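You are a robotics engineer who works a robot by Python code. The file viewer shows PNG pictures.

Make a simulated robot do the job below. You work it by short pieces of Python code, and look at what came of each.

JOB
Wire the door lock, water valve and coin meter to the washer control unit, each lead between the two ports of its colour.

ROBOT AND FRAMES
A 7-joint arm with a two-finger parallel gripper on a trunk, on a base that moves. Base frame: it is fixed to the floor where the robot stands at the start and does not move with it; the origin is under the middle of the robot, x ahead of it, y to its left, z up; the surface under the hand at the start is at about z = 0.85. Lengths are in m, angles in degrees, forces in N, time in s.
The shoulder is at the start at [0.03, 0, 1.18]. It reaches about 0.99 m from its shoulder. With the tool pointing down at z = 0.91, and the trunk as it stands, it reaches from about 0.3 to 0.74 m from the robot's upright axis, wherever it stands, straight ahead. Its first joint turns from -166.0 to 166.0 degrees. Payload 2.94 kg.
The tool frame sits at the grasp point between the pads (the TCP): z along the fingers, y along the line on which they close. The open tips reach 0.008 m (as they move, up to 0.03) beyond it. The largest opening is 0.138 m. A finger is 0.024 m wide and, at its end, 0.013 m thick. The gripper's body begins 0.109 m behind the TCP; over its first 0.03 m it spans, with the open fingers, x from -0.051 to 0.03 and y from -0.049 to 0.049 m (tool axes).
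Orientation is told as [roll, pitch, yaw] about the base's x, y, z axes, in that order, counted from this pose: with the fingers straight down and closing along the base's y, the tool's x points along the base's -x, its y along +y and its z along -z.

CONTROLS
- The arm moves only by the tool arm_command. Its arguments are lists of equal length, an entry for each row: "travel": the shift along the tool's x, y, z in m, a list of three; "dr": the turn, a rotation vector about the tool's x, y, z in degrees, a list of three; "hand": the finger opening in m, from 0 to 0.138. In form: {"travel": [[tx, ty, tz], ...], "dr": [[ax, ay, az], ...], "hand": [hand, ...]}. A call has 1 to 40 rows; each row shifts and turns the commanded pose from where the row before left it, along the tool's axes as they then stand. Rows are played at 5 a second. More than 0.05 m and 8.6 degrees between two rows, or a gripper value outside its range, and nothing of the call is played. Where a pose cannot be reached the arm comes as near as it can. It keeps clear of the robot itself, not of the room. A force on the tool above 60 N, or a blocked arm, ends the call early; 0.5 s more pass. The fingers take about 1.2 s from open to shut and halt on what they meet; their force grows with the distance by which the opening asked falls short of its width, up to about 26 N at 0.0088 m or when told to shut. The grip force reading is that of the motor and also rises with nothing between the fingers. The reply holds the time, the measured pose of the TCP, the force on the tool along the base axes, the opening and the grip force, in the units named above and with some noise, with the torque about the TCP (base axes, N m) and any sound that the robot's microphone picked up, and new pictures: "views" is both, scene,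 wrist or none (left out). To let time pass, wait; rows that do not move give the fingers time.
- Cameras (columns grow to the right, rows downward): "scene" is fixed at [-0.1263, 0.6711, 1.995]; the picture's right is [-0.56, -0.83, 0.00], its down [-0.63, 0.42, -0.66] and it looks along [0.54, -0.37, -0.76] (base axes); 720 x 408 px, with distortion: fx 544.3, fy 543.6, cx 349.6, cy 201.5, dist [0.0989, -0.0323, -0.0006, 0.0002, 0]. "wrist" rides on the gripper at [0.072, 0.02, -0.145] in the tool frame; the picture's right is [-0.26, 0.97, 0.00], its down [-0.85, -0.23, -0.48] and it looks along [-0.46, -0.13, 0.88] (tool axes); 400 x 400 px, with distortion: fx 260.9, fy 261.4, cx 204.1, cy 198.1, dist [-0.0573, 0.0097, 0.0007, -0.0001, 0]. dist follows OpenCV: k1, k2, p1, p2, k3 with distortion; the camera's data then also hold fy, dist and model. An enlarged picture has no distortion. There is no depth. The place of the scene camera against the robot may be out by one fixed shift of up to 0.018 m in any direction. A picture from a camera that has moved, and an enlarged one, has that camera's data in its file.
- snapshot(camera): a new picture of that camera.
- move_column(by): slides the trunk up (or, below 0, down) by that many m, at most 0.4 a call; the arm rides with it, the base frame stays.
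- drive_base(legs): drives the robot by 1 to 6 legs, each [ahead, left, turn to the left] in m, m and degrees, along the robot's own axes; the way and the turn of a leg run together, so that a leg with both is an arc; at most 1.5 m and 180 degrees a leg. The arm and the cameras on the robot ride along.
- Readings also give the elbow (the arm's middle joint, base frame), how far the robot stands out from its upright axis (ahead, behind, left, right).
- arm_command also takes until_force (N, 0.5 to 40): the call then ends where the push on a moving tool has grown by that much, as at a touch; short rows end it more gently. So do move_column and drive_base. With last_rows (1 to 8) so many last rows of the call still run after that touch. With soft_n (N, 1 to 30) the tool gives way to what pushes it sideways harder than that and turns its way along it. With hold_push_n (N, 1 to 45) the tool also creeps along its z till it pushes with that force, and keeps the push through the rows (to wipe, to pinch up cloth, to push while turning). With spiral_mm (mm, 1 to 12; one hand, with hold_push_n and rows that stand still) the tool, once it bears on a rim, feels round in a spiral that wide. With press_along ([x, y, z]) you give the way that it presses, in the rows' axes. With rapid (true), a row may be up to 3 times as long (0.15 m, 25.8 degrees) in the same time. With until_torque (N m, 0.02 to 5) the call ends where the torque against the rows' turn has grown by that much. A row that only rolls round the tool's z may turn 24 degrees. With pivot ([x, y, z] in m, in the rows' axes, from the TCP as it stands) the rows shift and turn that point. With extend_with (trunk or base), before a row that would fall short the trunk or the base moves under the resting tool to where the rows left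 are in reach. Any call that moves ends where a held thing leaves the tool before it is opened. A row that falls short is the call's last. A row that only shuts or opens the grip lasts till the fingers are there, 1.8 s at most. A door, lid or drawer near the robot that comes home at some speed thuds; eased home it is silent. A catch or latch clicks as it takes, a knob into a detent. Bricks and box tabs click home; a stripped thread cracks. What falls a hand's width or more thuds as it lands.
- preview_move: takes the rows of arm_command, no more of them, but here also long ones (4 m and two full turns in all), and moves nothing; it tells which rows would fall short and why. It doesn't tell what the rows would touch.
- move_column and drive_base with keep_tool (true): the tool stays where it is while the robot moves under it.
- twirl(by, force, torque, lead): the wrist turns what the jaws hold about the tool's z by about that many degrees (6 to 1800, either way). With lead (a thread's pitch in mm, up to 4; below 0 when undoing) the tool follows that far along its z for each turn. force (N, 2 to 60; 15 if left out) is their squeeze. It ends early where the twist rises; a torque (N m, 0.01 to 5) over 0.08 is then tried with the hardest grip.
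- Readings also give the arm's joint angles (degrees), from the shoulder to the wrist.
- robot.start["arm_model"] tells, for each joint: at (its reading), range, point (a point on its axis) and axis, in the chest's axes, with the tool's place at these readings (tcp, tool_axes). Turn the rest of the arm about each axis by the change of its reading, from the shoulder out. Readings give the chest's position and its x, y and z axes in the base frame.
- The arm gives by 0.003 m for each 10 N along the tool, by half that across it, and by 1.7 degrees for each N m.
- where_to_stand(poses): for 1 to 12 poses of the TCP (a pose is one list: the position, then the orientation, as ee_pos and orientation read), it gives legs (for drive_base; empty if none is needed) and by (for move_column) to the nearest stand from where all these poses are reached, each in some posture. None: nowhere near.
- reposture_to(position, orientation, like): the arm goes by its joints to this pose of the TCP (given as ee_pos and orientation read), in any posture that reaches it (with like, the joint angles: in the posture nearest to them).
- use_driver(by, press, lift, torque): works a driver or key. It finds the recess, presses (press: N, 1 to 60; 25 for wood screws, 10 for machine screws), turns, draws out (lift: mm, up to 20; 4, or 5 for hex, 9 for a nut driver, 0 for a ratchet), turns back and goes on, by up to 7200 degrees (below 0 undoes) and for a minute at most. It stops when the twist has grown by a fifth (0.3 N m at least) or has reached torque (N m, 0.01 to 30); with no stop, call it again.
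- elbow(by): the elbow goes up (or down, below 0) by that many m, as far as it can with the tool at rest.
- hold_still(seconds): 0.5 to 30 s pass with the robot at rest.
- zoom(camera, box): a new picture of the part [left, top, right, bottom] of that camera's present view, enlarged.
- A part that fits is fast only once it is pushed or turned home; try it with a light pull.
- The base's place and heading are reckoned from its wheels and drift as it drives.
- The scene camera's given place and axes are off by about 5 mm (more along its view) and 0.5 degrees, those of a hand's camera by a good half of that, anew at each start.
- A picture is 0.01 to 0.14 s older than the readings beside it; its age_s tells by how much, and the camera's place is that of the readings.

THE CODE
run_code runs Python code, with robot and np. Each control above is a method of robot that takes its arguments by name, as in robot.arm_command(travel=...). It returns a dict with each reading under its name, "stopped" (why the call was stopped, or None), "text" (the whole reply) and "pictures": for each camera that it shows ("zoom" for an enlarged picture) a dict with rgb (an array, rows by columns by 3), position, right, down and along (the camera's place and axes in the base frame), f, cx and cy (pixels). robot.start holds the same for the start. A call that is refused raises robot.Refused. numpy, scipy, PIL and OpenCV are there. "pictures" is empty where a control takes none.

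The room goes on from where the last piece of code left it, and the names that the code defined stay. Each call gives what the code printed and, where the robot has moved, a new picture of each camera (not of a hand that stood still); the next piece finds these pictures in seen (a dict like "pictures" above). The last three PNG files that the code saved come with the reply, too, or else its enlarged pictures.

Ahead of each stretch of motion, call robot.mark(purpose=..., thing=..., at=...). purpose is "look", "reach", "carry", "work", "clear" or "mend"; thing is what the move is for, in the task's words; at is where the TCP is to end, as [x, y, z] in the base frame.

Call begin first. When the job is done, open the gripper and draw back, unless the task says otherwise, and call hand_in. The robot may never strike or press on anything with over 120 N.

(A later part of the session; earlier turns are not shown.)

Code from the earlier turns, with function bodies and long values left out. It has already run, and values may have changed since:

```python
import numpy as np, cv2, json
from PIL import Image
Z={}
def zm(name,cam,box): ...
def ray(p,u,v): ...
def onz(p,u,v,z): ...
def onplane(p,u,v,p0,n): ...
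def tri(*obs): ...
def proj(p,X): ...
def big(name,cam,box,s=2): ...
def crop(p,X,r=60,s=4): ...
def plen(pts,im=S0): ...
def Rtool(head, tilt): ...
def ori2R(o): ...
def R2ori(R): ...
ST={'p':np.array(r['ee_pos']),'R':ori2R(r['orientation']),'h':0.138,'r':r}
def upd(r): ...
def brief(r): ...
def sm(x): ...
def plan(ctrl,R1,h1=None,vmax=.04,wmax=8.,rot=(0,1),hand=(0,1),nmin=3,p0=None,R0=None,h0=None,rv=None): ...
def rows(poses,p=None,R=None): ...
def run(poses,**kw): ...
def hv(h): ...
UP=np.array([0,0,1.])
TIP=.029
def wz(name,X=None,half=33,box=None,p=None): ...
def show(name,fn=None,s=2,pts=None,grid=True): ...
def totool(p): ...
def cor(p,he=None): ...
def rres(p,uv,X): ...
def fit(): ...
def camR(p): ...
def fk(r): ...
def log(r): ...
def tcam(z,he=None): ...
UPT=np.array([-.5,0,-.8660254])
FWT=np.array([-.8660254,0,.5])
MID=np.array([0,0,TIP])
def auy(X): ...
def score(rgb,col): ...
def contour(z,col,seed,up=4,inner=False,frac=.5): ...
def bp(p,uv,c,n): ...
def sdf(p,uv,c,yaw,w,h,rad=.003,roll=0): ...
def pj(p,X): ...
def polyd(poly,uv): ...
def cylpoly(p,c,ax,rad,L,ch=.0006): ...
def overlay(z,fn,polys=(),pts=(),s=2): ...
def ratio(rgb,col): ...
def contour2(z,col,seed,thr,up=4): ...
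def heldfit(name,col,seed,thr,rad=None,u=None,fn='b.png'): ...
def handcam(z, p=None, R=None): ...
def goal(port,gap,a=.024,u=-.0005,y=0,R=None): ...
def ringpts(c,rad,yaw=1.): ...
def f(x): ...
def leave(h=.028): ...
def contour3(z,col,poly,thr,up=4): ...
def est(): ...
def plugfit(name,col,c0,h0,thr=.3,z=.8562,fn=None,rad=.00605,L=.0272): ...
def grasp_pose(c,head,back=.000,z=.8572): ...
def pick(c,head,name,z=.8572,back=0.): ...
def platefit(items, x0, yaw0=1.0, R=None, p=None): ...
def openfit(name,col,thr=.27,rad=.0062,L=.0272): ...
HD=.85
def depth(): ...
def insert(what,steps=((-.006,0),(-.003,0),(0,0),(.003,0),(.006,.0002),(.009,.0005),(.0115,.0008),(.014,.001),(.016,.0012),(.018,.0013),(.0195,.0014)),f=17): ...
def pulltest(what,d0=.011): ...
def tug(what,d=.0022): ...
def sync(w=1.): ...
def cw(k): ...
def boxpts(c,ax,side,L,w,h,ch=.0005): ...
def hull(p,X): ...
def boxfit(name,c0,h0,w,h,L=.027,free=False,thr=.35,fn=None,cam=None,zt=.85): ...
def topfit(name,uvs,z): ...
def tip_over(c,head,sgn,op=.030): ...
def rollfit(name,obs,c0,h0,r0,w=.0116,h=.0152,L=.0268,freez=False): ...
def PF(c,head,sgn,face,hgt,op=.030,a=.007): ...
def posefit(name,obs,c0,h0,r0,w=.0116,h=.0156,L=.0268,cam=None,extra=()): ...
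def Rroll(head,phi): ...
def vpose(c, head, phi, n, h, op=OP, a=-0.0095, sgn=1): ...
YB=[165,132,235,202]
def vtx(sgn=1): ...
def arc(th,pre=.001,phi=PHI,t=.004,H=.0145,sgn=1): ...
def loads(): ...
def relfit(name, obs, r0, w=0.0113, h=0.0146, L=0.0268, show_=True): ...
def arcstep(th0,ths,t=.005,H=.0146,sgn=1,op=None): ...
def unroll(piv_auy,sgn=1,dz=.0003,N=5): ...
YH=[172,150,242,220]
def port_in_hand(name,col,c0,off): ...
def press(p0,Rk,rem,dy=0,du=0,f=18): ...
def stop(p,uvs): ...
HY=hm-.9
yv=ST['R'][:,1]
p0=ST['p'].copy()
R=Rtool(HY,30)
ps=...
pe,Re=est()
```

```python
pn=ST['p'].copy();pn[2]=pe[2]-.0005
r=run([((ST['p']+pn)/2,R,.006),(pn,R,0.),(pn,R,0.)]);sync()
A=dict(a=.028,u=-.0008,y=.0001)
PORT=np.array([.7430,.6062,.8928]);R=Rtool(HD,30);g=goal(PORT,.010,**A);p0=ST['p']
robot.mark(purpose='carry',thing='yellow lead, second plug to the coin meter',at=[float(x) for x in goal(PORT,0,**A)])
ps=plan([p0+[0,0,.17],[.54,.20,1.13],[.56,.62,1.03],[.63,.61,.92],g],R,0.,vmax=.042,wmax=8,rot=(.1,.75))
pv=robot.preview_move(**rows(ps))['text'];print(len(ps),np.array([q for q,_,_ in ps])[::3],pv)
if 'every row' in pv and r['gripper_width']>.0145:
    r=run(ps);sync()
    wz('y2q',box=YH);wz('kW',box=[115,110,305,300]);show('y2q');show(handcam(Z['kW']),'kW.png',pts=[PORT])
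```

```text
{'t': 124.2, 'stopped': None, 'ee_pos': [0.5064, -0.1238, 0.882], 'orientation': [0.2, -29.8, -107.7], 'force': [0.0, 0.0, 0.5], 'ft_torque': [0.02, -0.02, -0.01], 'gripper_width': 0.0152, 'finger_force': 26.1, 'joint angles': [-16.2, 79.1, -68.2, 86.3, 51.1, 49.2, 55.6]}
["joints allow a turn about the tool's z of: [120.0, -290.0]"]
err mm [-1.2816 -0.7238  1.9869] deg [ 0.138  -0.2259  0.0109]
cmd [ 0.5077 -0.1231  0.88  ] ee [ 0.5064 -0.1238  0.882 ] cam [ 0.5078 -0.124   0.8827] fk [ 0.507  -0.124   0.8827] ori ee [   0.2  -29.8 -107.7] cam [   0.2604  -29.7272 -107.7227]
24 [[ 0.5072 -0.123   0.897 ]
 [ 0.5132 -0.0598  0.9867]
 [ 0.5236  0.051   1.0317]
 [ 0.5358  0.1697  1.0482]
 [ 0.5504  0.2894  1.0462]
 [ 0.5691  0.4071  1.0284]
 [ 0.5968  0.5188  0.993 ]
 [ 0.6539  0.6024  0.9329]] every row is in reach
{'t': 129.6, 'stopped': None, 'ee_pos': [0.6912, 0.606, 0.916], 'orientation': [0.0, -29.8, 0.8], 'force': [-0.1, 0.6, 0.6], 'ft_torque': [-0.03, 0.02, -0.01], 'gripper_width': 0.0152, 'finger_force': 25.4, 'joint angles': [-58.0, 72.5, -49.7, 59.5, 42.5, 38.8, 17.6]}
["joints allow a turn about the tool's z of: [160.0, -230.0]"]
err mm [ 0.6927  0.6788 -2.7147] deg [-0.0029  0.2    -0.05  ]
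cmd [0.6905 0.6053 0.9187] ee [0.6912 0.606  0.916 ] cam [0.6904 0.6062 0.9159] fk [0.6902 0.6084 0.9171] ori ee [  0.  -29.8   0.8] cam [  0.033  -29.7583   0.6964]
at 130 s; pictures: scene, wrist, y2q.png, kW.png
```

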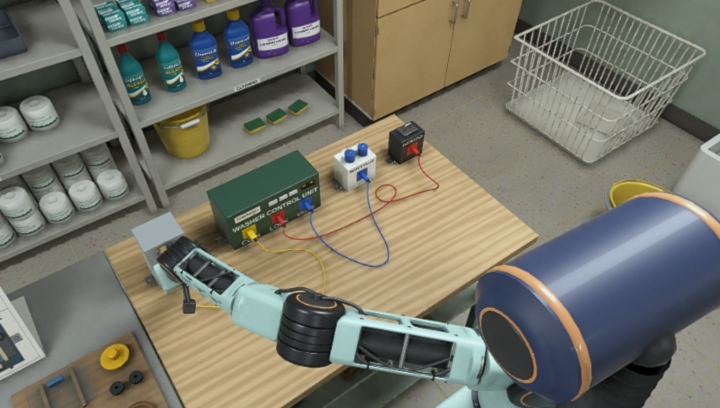

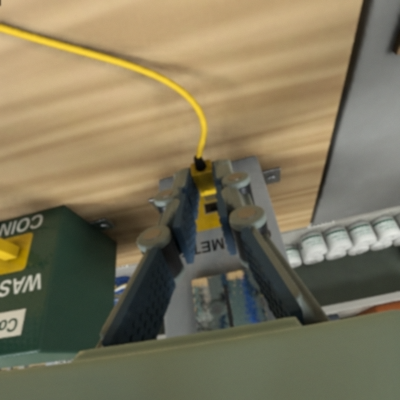

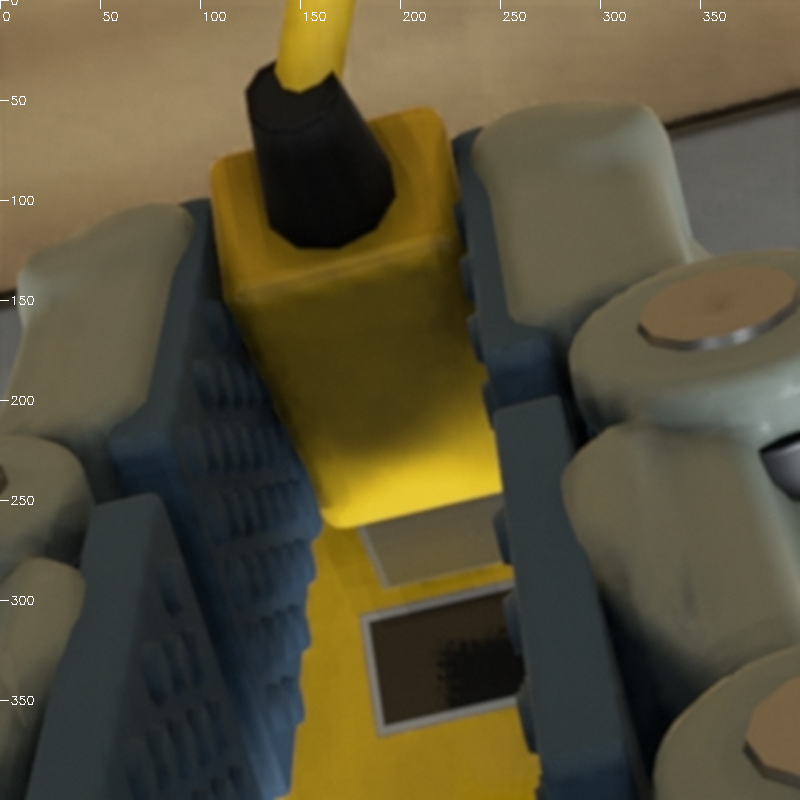

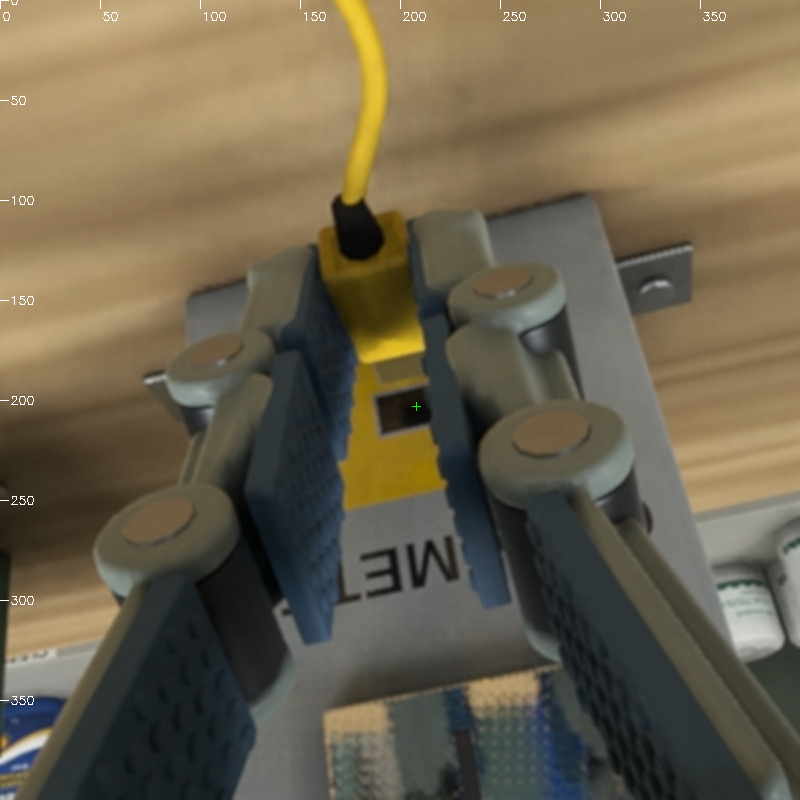

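```python
q=handcam(Z['y2q']);qw=handcam(Z['kW']);n_=hv(HD)
for x0 in(.741,.743,.745):
    pl=np.array([x0,.606,.893]);c1=onplane(q,189.5,369,pl,n_);c2=onplane(q,179.5,308,pl,n_)
    C=(c1+c2)/2+hv(HD+90)*.0069
    b1,b2=onplane(qw,94,148,pl,n_),onplane(qw,295,97,pl,n_)
    print(x0,C,'slot h',(c1-c2)[2],'bottom',b1[2],b2[2],'centre y',(b1+b2)[1]/2,'plate top',onplane(qw,196,251,pl,n_)[2]-C[2],'in hand',auy(ST['R'].T@(C-ST['p'])))
wz('cuC5',box=[0,222,60,282]);show('cuC5')
t=tcam(Z['y2q']);print('metal',[auy(onplane(t,*uv,MID+.0028*UPT,UPT)).round(1) for uv in((179,263),(192,294))])
x=relfit('y2q',[((-1,-1,-1),(115,154)),((-1,-1,1),(228,122)),((-1,1,1),(218,52)),((-1,1,-1),(104,81)),((1,-1,-1),(163,267))],90,w=.0113,h=.0148)
```

```text
0.741 [0.741  0.6049 0.8944] slot h 0.010493781878238795 bottom 0.8521667456139658 0.8522303816053322 centre y 0.6055588755808757 plate top 0.01931351396083958 in hand [35.9871 -2.6522  3.3582]
0.743 [0.743  0.6046 0.8932] slot h 0.010606142953357378 bottom 0.8505424775695117 0.8506067949366194 centre y 0.6053486189792204 plate top 0.019520311397468015 in hand [37.9919 -2.9704  2.1939]
0.745 [0.745  0.6043 0.8921] slot h 0.010718504028476072 bottom 0.8489182095250577 0.8489832082679067 centre y 0.6051383623775652 plate top 0.019727108834096452 in hand [39.9967 -3.2885  1.0296]
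metal [array([16.8, -5.7,  2.8]), array([25.4, -5.9,  2.8])]
y2q a,y,u [ 0.3803  0.0356 -0.6854] rel roll 90.53432125700789 yaw,pitch [-0.7914  0.5447] res [-1.9 -2.2  2.8  0.5 -0.9  1.2 -0.7  1.2  0.7 -0.7]
   (-1, -1, -1) [-13.   -6.9   4.7]
   (-1, -1, 1) [-12.8   7.5   4.6]
   (-1, 1, 1) [-12.7   7.4  -6.3]
   (-1, 1, -1) [-12.9  -7.   -6.2]
at 130 s; pictures: cuC5.png
```

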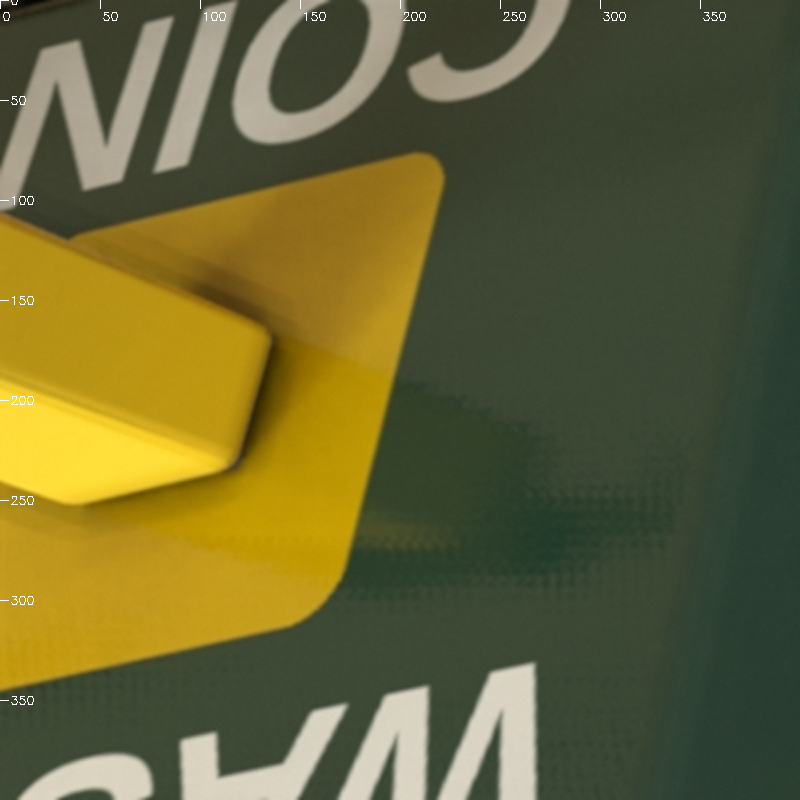

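```python
PORT=np.array([.743,.6047,.8932]);A=dict(a=.0275,u=-.0007,y=0.)
robot.mark(purpose='work',thing='yellow plug into the coin meter port',at=[float(x) for x in goal(PORT,-.013,**A)])
r=run([(goal(PORT,g_,**A),R,0.) for g_ in(.008,.005,.003)]);sync()
wz('y2r',box=YH);wz('kW2',box=[115,110,305,300]);show('y2r');show('kW2')
```

```text
{'t': 130.4, 'stopped': None, 'ee_pos': [0.699, 0.6032, 0.9185], 'orientation': [-0.1, -29.8, 0.7], 'force': [-0.2, -1.0, -0.1], 'ft_torque': [0.03, 0.03, 0.01], 'gripper_width': 0.0152, 'finger_force': 26.1, 'joint angles': [-56.7, 73.0, -49.8, 57.6, 42.2, 39.8, 17.8]}
["joints allow a turn about the tool's z of: [160.0, -230.0]"]
err mm [ 0.995  -0.8324 -0.5147] deg [-0.0894  0.1988 -0.1998]
cmd [0.698 0.604 0.919] ee [0.699  0.6032 0.9185] cam [0.7003 0.6031 0.9171] fk [0.6983 0.6042 0.9192] ori ee [ -0.1 -29.8   0.7] cam [ -0.0844 -29.8931   0.7044]
at 130 s; pictures: scene, wrist, y2r.png, kW2.png
```

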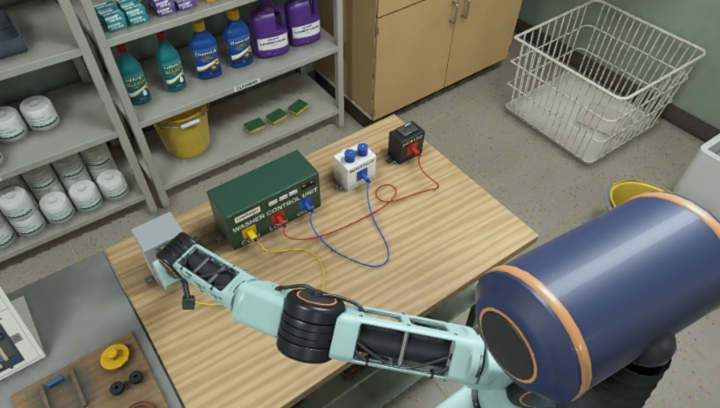

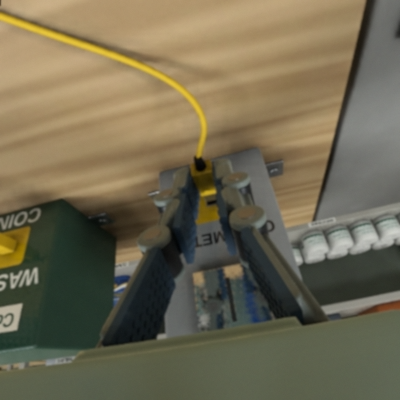

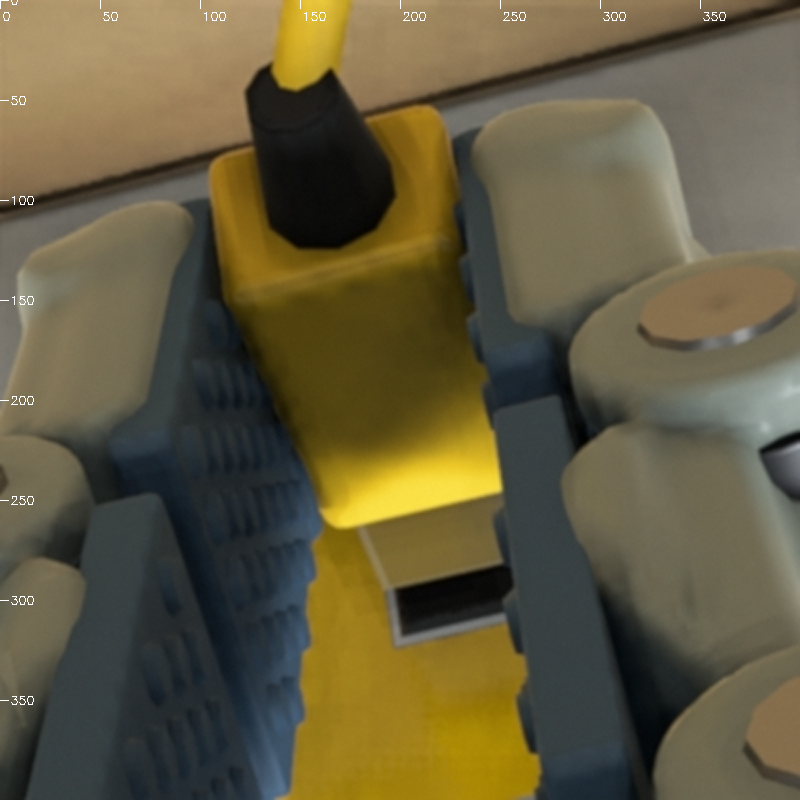

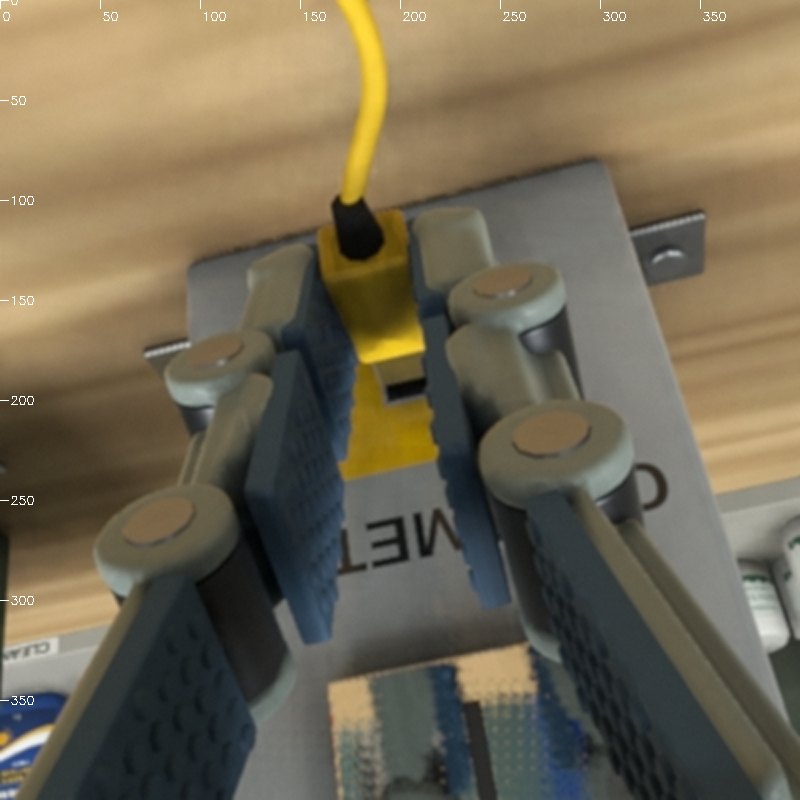

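```python
t=tcam(Z['y2r']);a_=auy(ST['R'].T@(PORT-ST['p']));print('expected',a_)
c=auy(onplane(t,197,324,MID+a_[0]/1e3*FWT,FWT))+[0,6.85,-5.28];print('port in hand',c)
dy=(c[1]+.2)/1e3;du=(c[2]+.7)/1e3;print(dy,du)
p0=ST['p'].copy();Rk=ST['R'].copy()
r=run([(p0+hv(HD)*d+hv(HD+90)*dy*k+UP*du*k,Rk,0.) for d,k in((.0008,.8),(.002,1),(.004,1),(.006,1),(.008,1))],until_force=5);depth()
wz('y2s',box=YH);show('y2s')
```

```text
expected [29.3947  0.7086  0.1781]
port in hand [29.3947  0.4372  0.125 ]
0.0006372327067546102 0.0008250468387867167
{'t': 131.7, 'stopped': None, 'ee_pos': [0.7054, 0.6038, 0.9192], 'orientation': [0.0, -29.7, 0.7], 'force': [-3.4, 1.0, 0.8], 'ft_torque': [0.03, 0.03, 0.04], 'gripper_width': 0.0152, 'finger_force': 26.2, 'joint angles': [-55.5, 73.8, -49.8, 55.1, 42.0, 41.1, 18.3]}
["joints allow a turn about the tool's z of: [160.0, -230.0]"]
err mm [-1.7725 -0.4803  0.1199] deg [0.0783 0.1475 0.0436]
cmd [0.7072 0.6043 0.9191] ee [0.7054 0.6038 0.9192] cam [0.7056 0.6038 0.9205] fk [0.7041 0.6053 0.9194] ori ee [ -0.  -29.7   0.7] cam [  0.0328 -29.595    0.6856]
mid rel. first touch mm [3.8701 0.1706 0.5908]
at 132 s; pictures: scene, wrist, y2s.png
```

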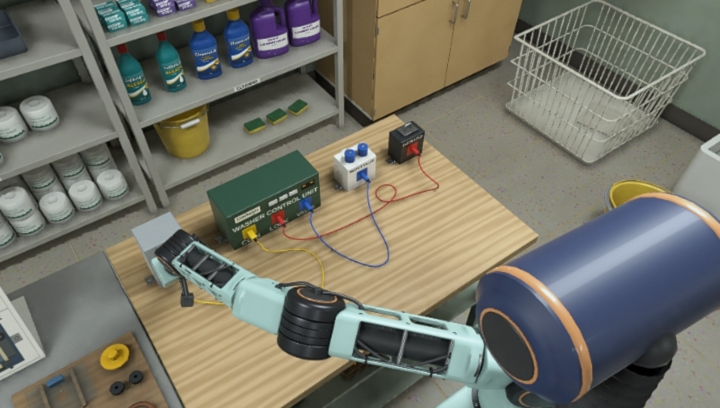

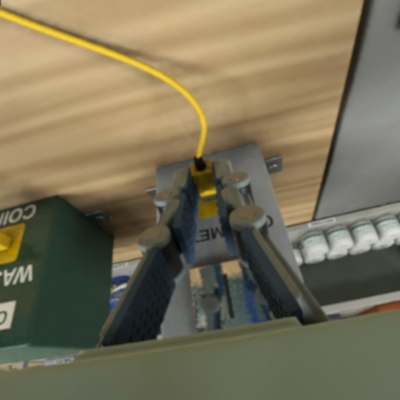

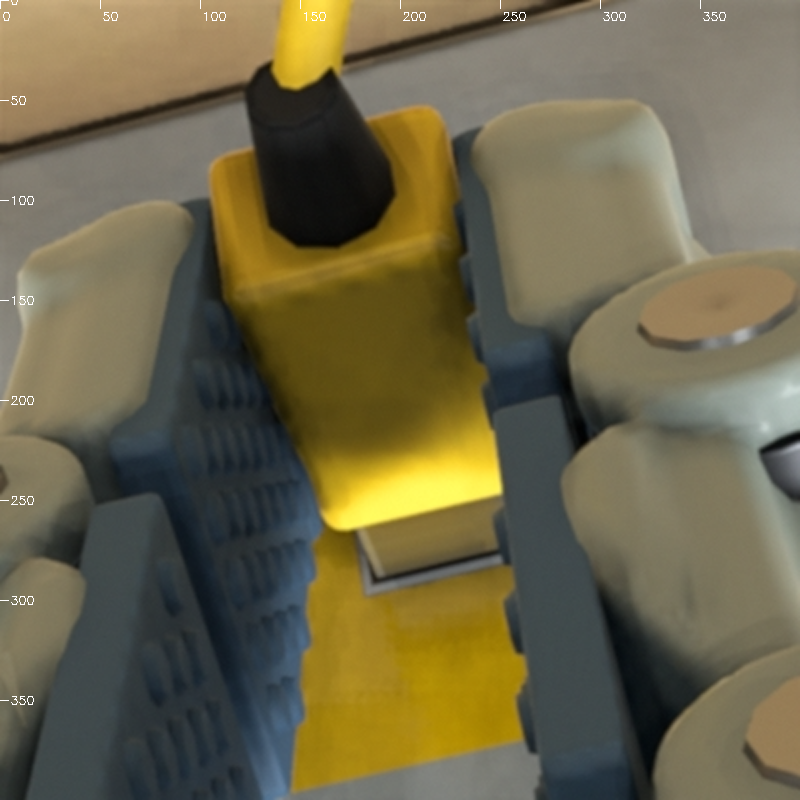

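```python
r=press(ST['p'].copy(),ST['R'].copy(),.0075,f=15.5)
wz('y2t',box=YH);show('y2t')
```

```text
{'t': 134.0, 'stopped': "stopped in row 9: the force on the tool changed by as much as was asked; the commanded pose now lies on the row's line, as far along as the tool got", 'ee_pos': [0.7134, 0.6024, 0.9202], 'orientation': [-0.3, -29.1, 1.1], 'force': [-3.8, 0.4, -0.1], 'ft_torque': [0.03, 0.04, 0.08], 'gripper_width': 0.0152, 'finger_force': 26.3, 'joint angles': [-53.5, 75.1, -49.8, 50.9, 41.1, 43.4, 19.4]}
["joints allow a turn about the tool's z of: [160.0, -230.0]", 'heard: snap', "stopped in row 9: the force on the tool changed by as much as was asked; the commanded pose now lies on the row's line, as far along as the tool got"]
err mm [-14.2703  -2.1844  -2.4801] deg [-0.1926  0.7436  0.2956]
cmd [0.7134 0.6024 0.9202] ee [0.7134 0.6024 0.9202] cam [0.7138 0.6043 0.9191] fk [0.7132 0.6048 0.92  ] ori ee [ -0.3 -29.1   1.1] cam [ -0.4186 -29.2004   1.0962]
mid rel. first touch mm [12.1227 -0.3757  0.5674]
at 134 s; pictures: scene, wrist, y2t.png
```

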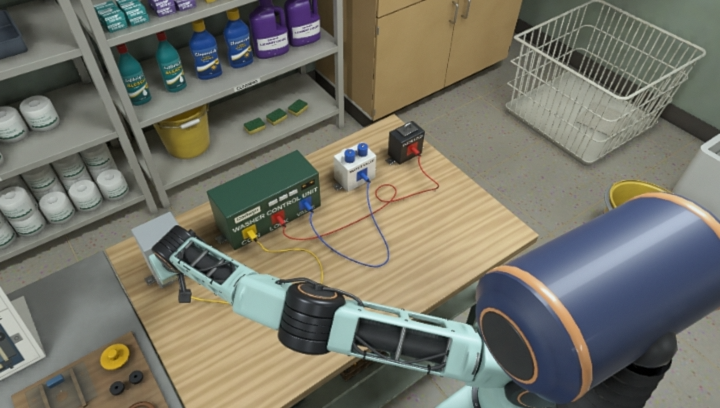

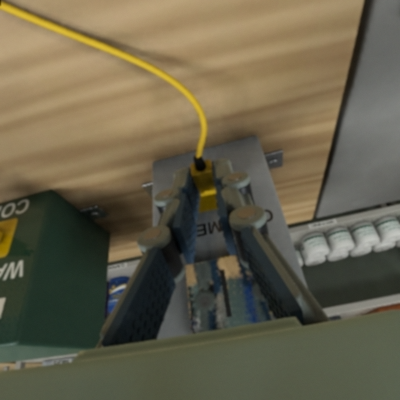

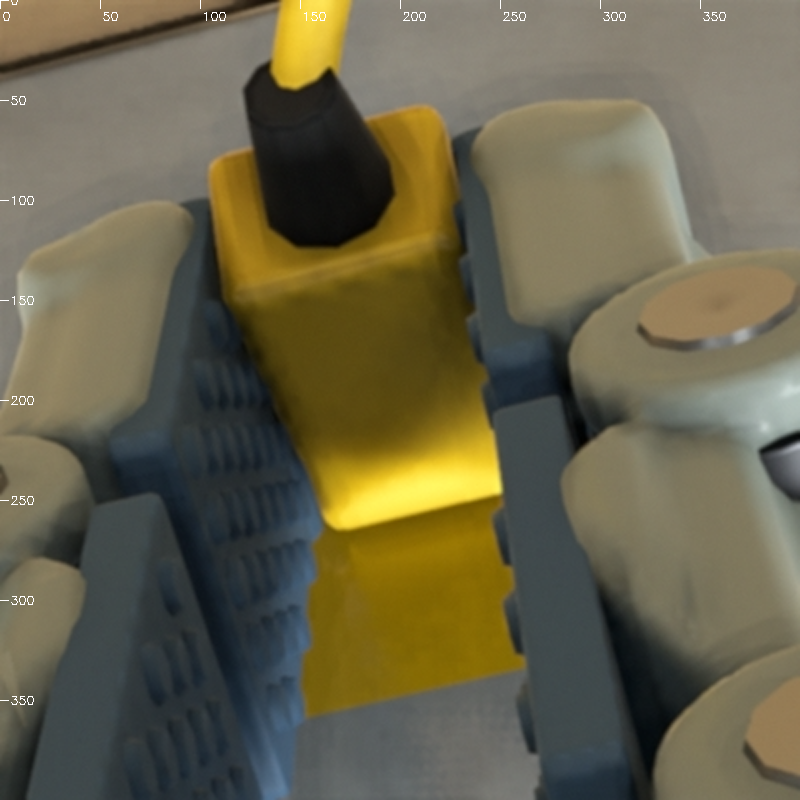

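```python
r=tug('the yellow plug in the coin meter',d=.005)
wz('y2u',box=YH);show('y2u')
```

```text
{'t': 134.8, 'stopped': None, 'ee_pos': [0.713, 0.6022, 0.9197], 'orientation': [0.0, -30.0, 0.9], 'force': [5.7, 2.1, -2.4], 'ft_torque': [0.03, -0.02, 0.07], 'gripper_width': 0.0152, 'finger_force': 26.0, 'joint angles': [-54.4, 74.3, -49.5, 53.3, 41.4, 41.1, 18.6]}
['mean force: [5.25, 2.14, -2.4]', "joints allow a turn about the tool's z of: [160.0, -230.0]"]
err mm [ 4.5994 -0.1258 -0.5   ] deg [ 0.2766 -0.8953 -0.052 ]
cmd [0.7084 0.6023 0.9202] ee [0.713  0.6022 0.9197] cam [0.7148 0.6033 0.9199] fk [0.7123 0.6051 0.921 ] ori ee [  0.  -30.    0.9] cam [  0.0314 -30.1056   1.0851]
mid rel. first touch mm [12.3907 -0.4738  1.2044]
at 135 s; pictures: scene, wrist, y2u.png
```

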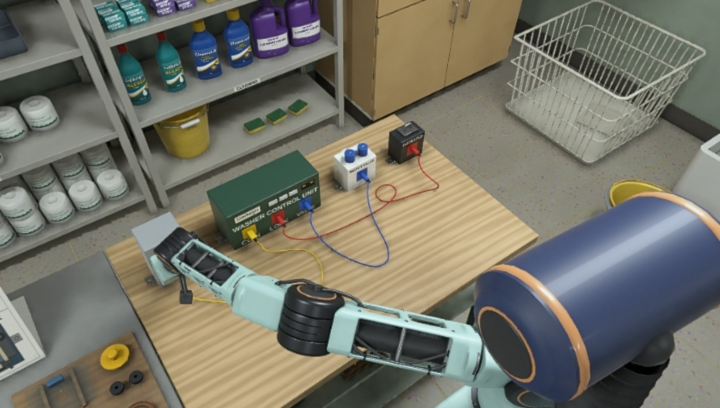

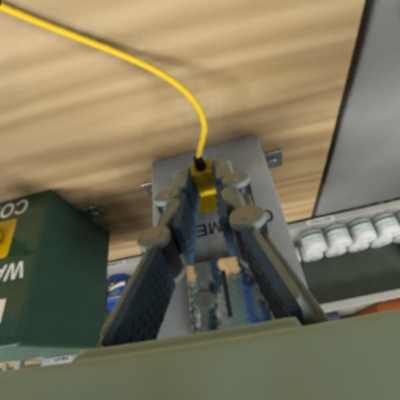

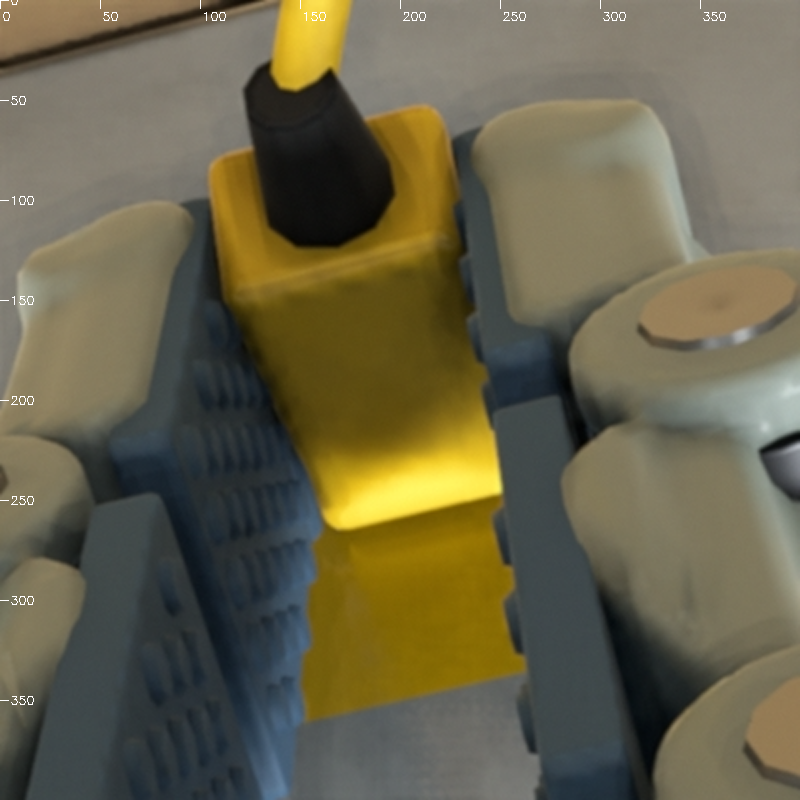

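```python
robot.mark(purpose='clear',thing='yellow plug in the coin meter',at=[0.52,0.38,1.14])
r=run([(ST['p'],ST['R'],.030)]);sync()
p0=ST['p'];ps=plan([p0+[-.06,0,.13],[.52,.38,1.14]],Rtool(HD,20),.138,vmax=.04,hand=(.3,1))
print(robot.preview_move(**rows(ps))['text'])
r=run(ps)
ims=[]
for nm,bx in(('coin',[158,252,198,284]),('cuC',[232,216,272,248]),('cuL',[260,202,300,234]),('cuV',[287,188,327,220]),('valve',[343,160,383,192]),('lock',[394,134,434,166])):
    ims.append(big('f_'+nm,'scene',bx)['rgb'][:,100:620])
Image.fromarray(np.vstack([np.hstack(ims[:3]),np.hstack(ims[3:])])).save('final.png')
```

```text
{'t': 135.8, 'stopped': None, 'ee_pos': [0.7138, 0.6029, 0.9203], 'orientation': [-0.1, -29.9, 1.1], 'force': [0.6, 0.7, -0.1], 'ft_torque': [-0.03, 0.03, 0.0], 'gripper_width': 0.0299, 'finger_force': 0.1, 'joint angles': [-54.4, 74.2, -49.5, 53.3, 41.3, 41.3, 18.5]}
['mean force: [-0.15, 0.05, -0.51]', "joints allow a turn about the tool's z of: [160.0, -230.0]"]
err mm [5.3994 0.5742 0.1   ] deg [ 0.1894 -0.7965  0.0985]
cmd [0.7084 0.6023 0.9202] ee [0.7138 0.6029 0.9203] cam [0.7135 0.6039 0.9198] fk [0.7119 0.6049 0.9218] ori ee [ -0.1 -29.9   1.1] cam [ -0.093  -29.955    1.0869]
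every row is in reach
{'t': 138.6, 'stopped': None, 'ee_pos': [0.5149, 0.3785, 1.1381], 'orientation': [0.3, -20.0, 0.7], 'force': [-1.1, -0.5, 0.4], 'ft_torque': [0.02, 0.0, 0.02], 'gripper_width': 0.1383, 'finger_force': 0.0, 'joint angles': [-78.3, 21.5, -69.1, 108.0, 22.3, 45.5, 0.2]}
["joints allow a turn about the tool's z of: [200.0, -190.0]"]
err mm [-5.1 -1.5 -1.9] deg [ 0.2819  0.0038 -0.0474]
at 139 s; pictures: scene, wrist, final.png
```

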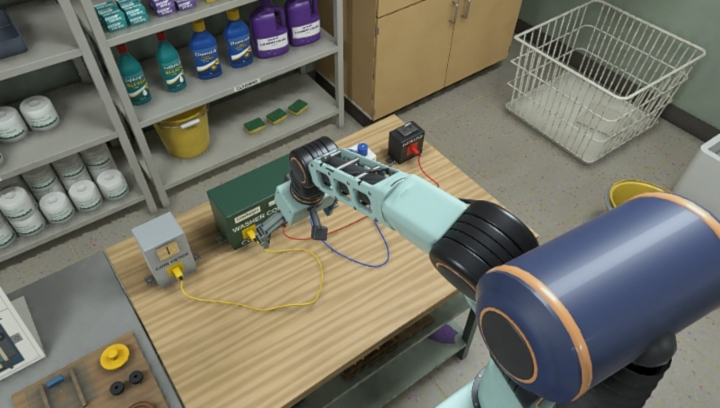

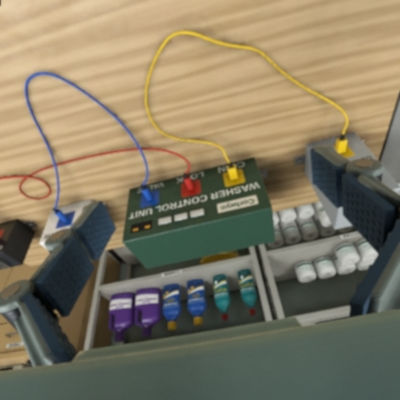

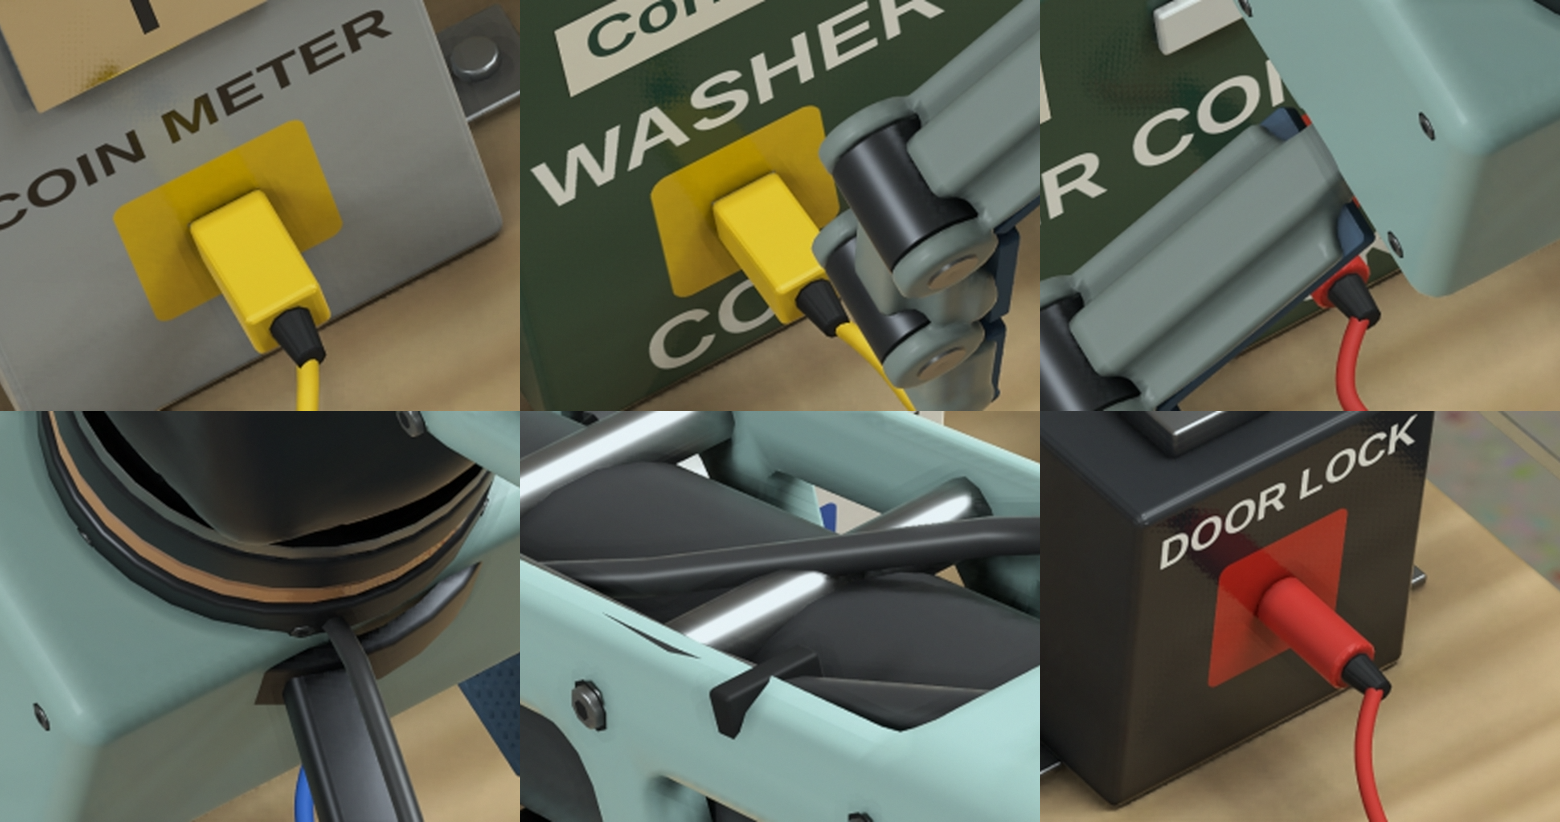

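```python
ims=[cv2.resize(wz('fw%d'%i,box=b)['rgb'],None,fx=1.3,fy=1.3,interpolation=cv2.INTER_CUBIC) for i,b in enumerate(([36,190,86,240],[124,170,174,220],[166,160,216,210]))]
Image.fromarray(np.hstack(ims)).save('final2.png')
```

```text
at 139 s; pictures: final2.png
```

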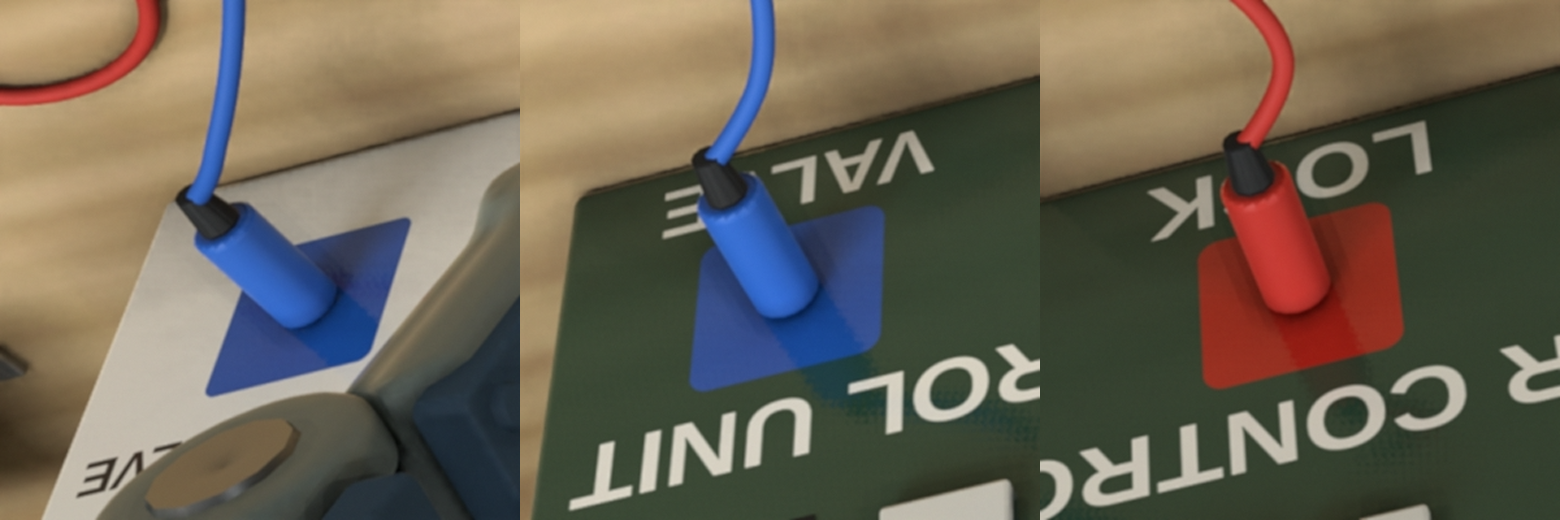

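Request:
hand_in()

```text
Handed in.
```

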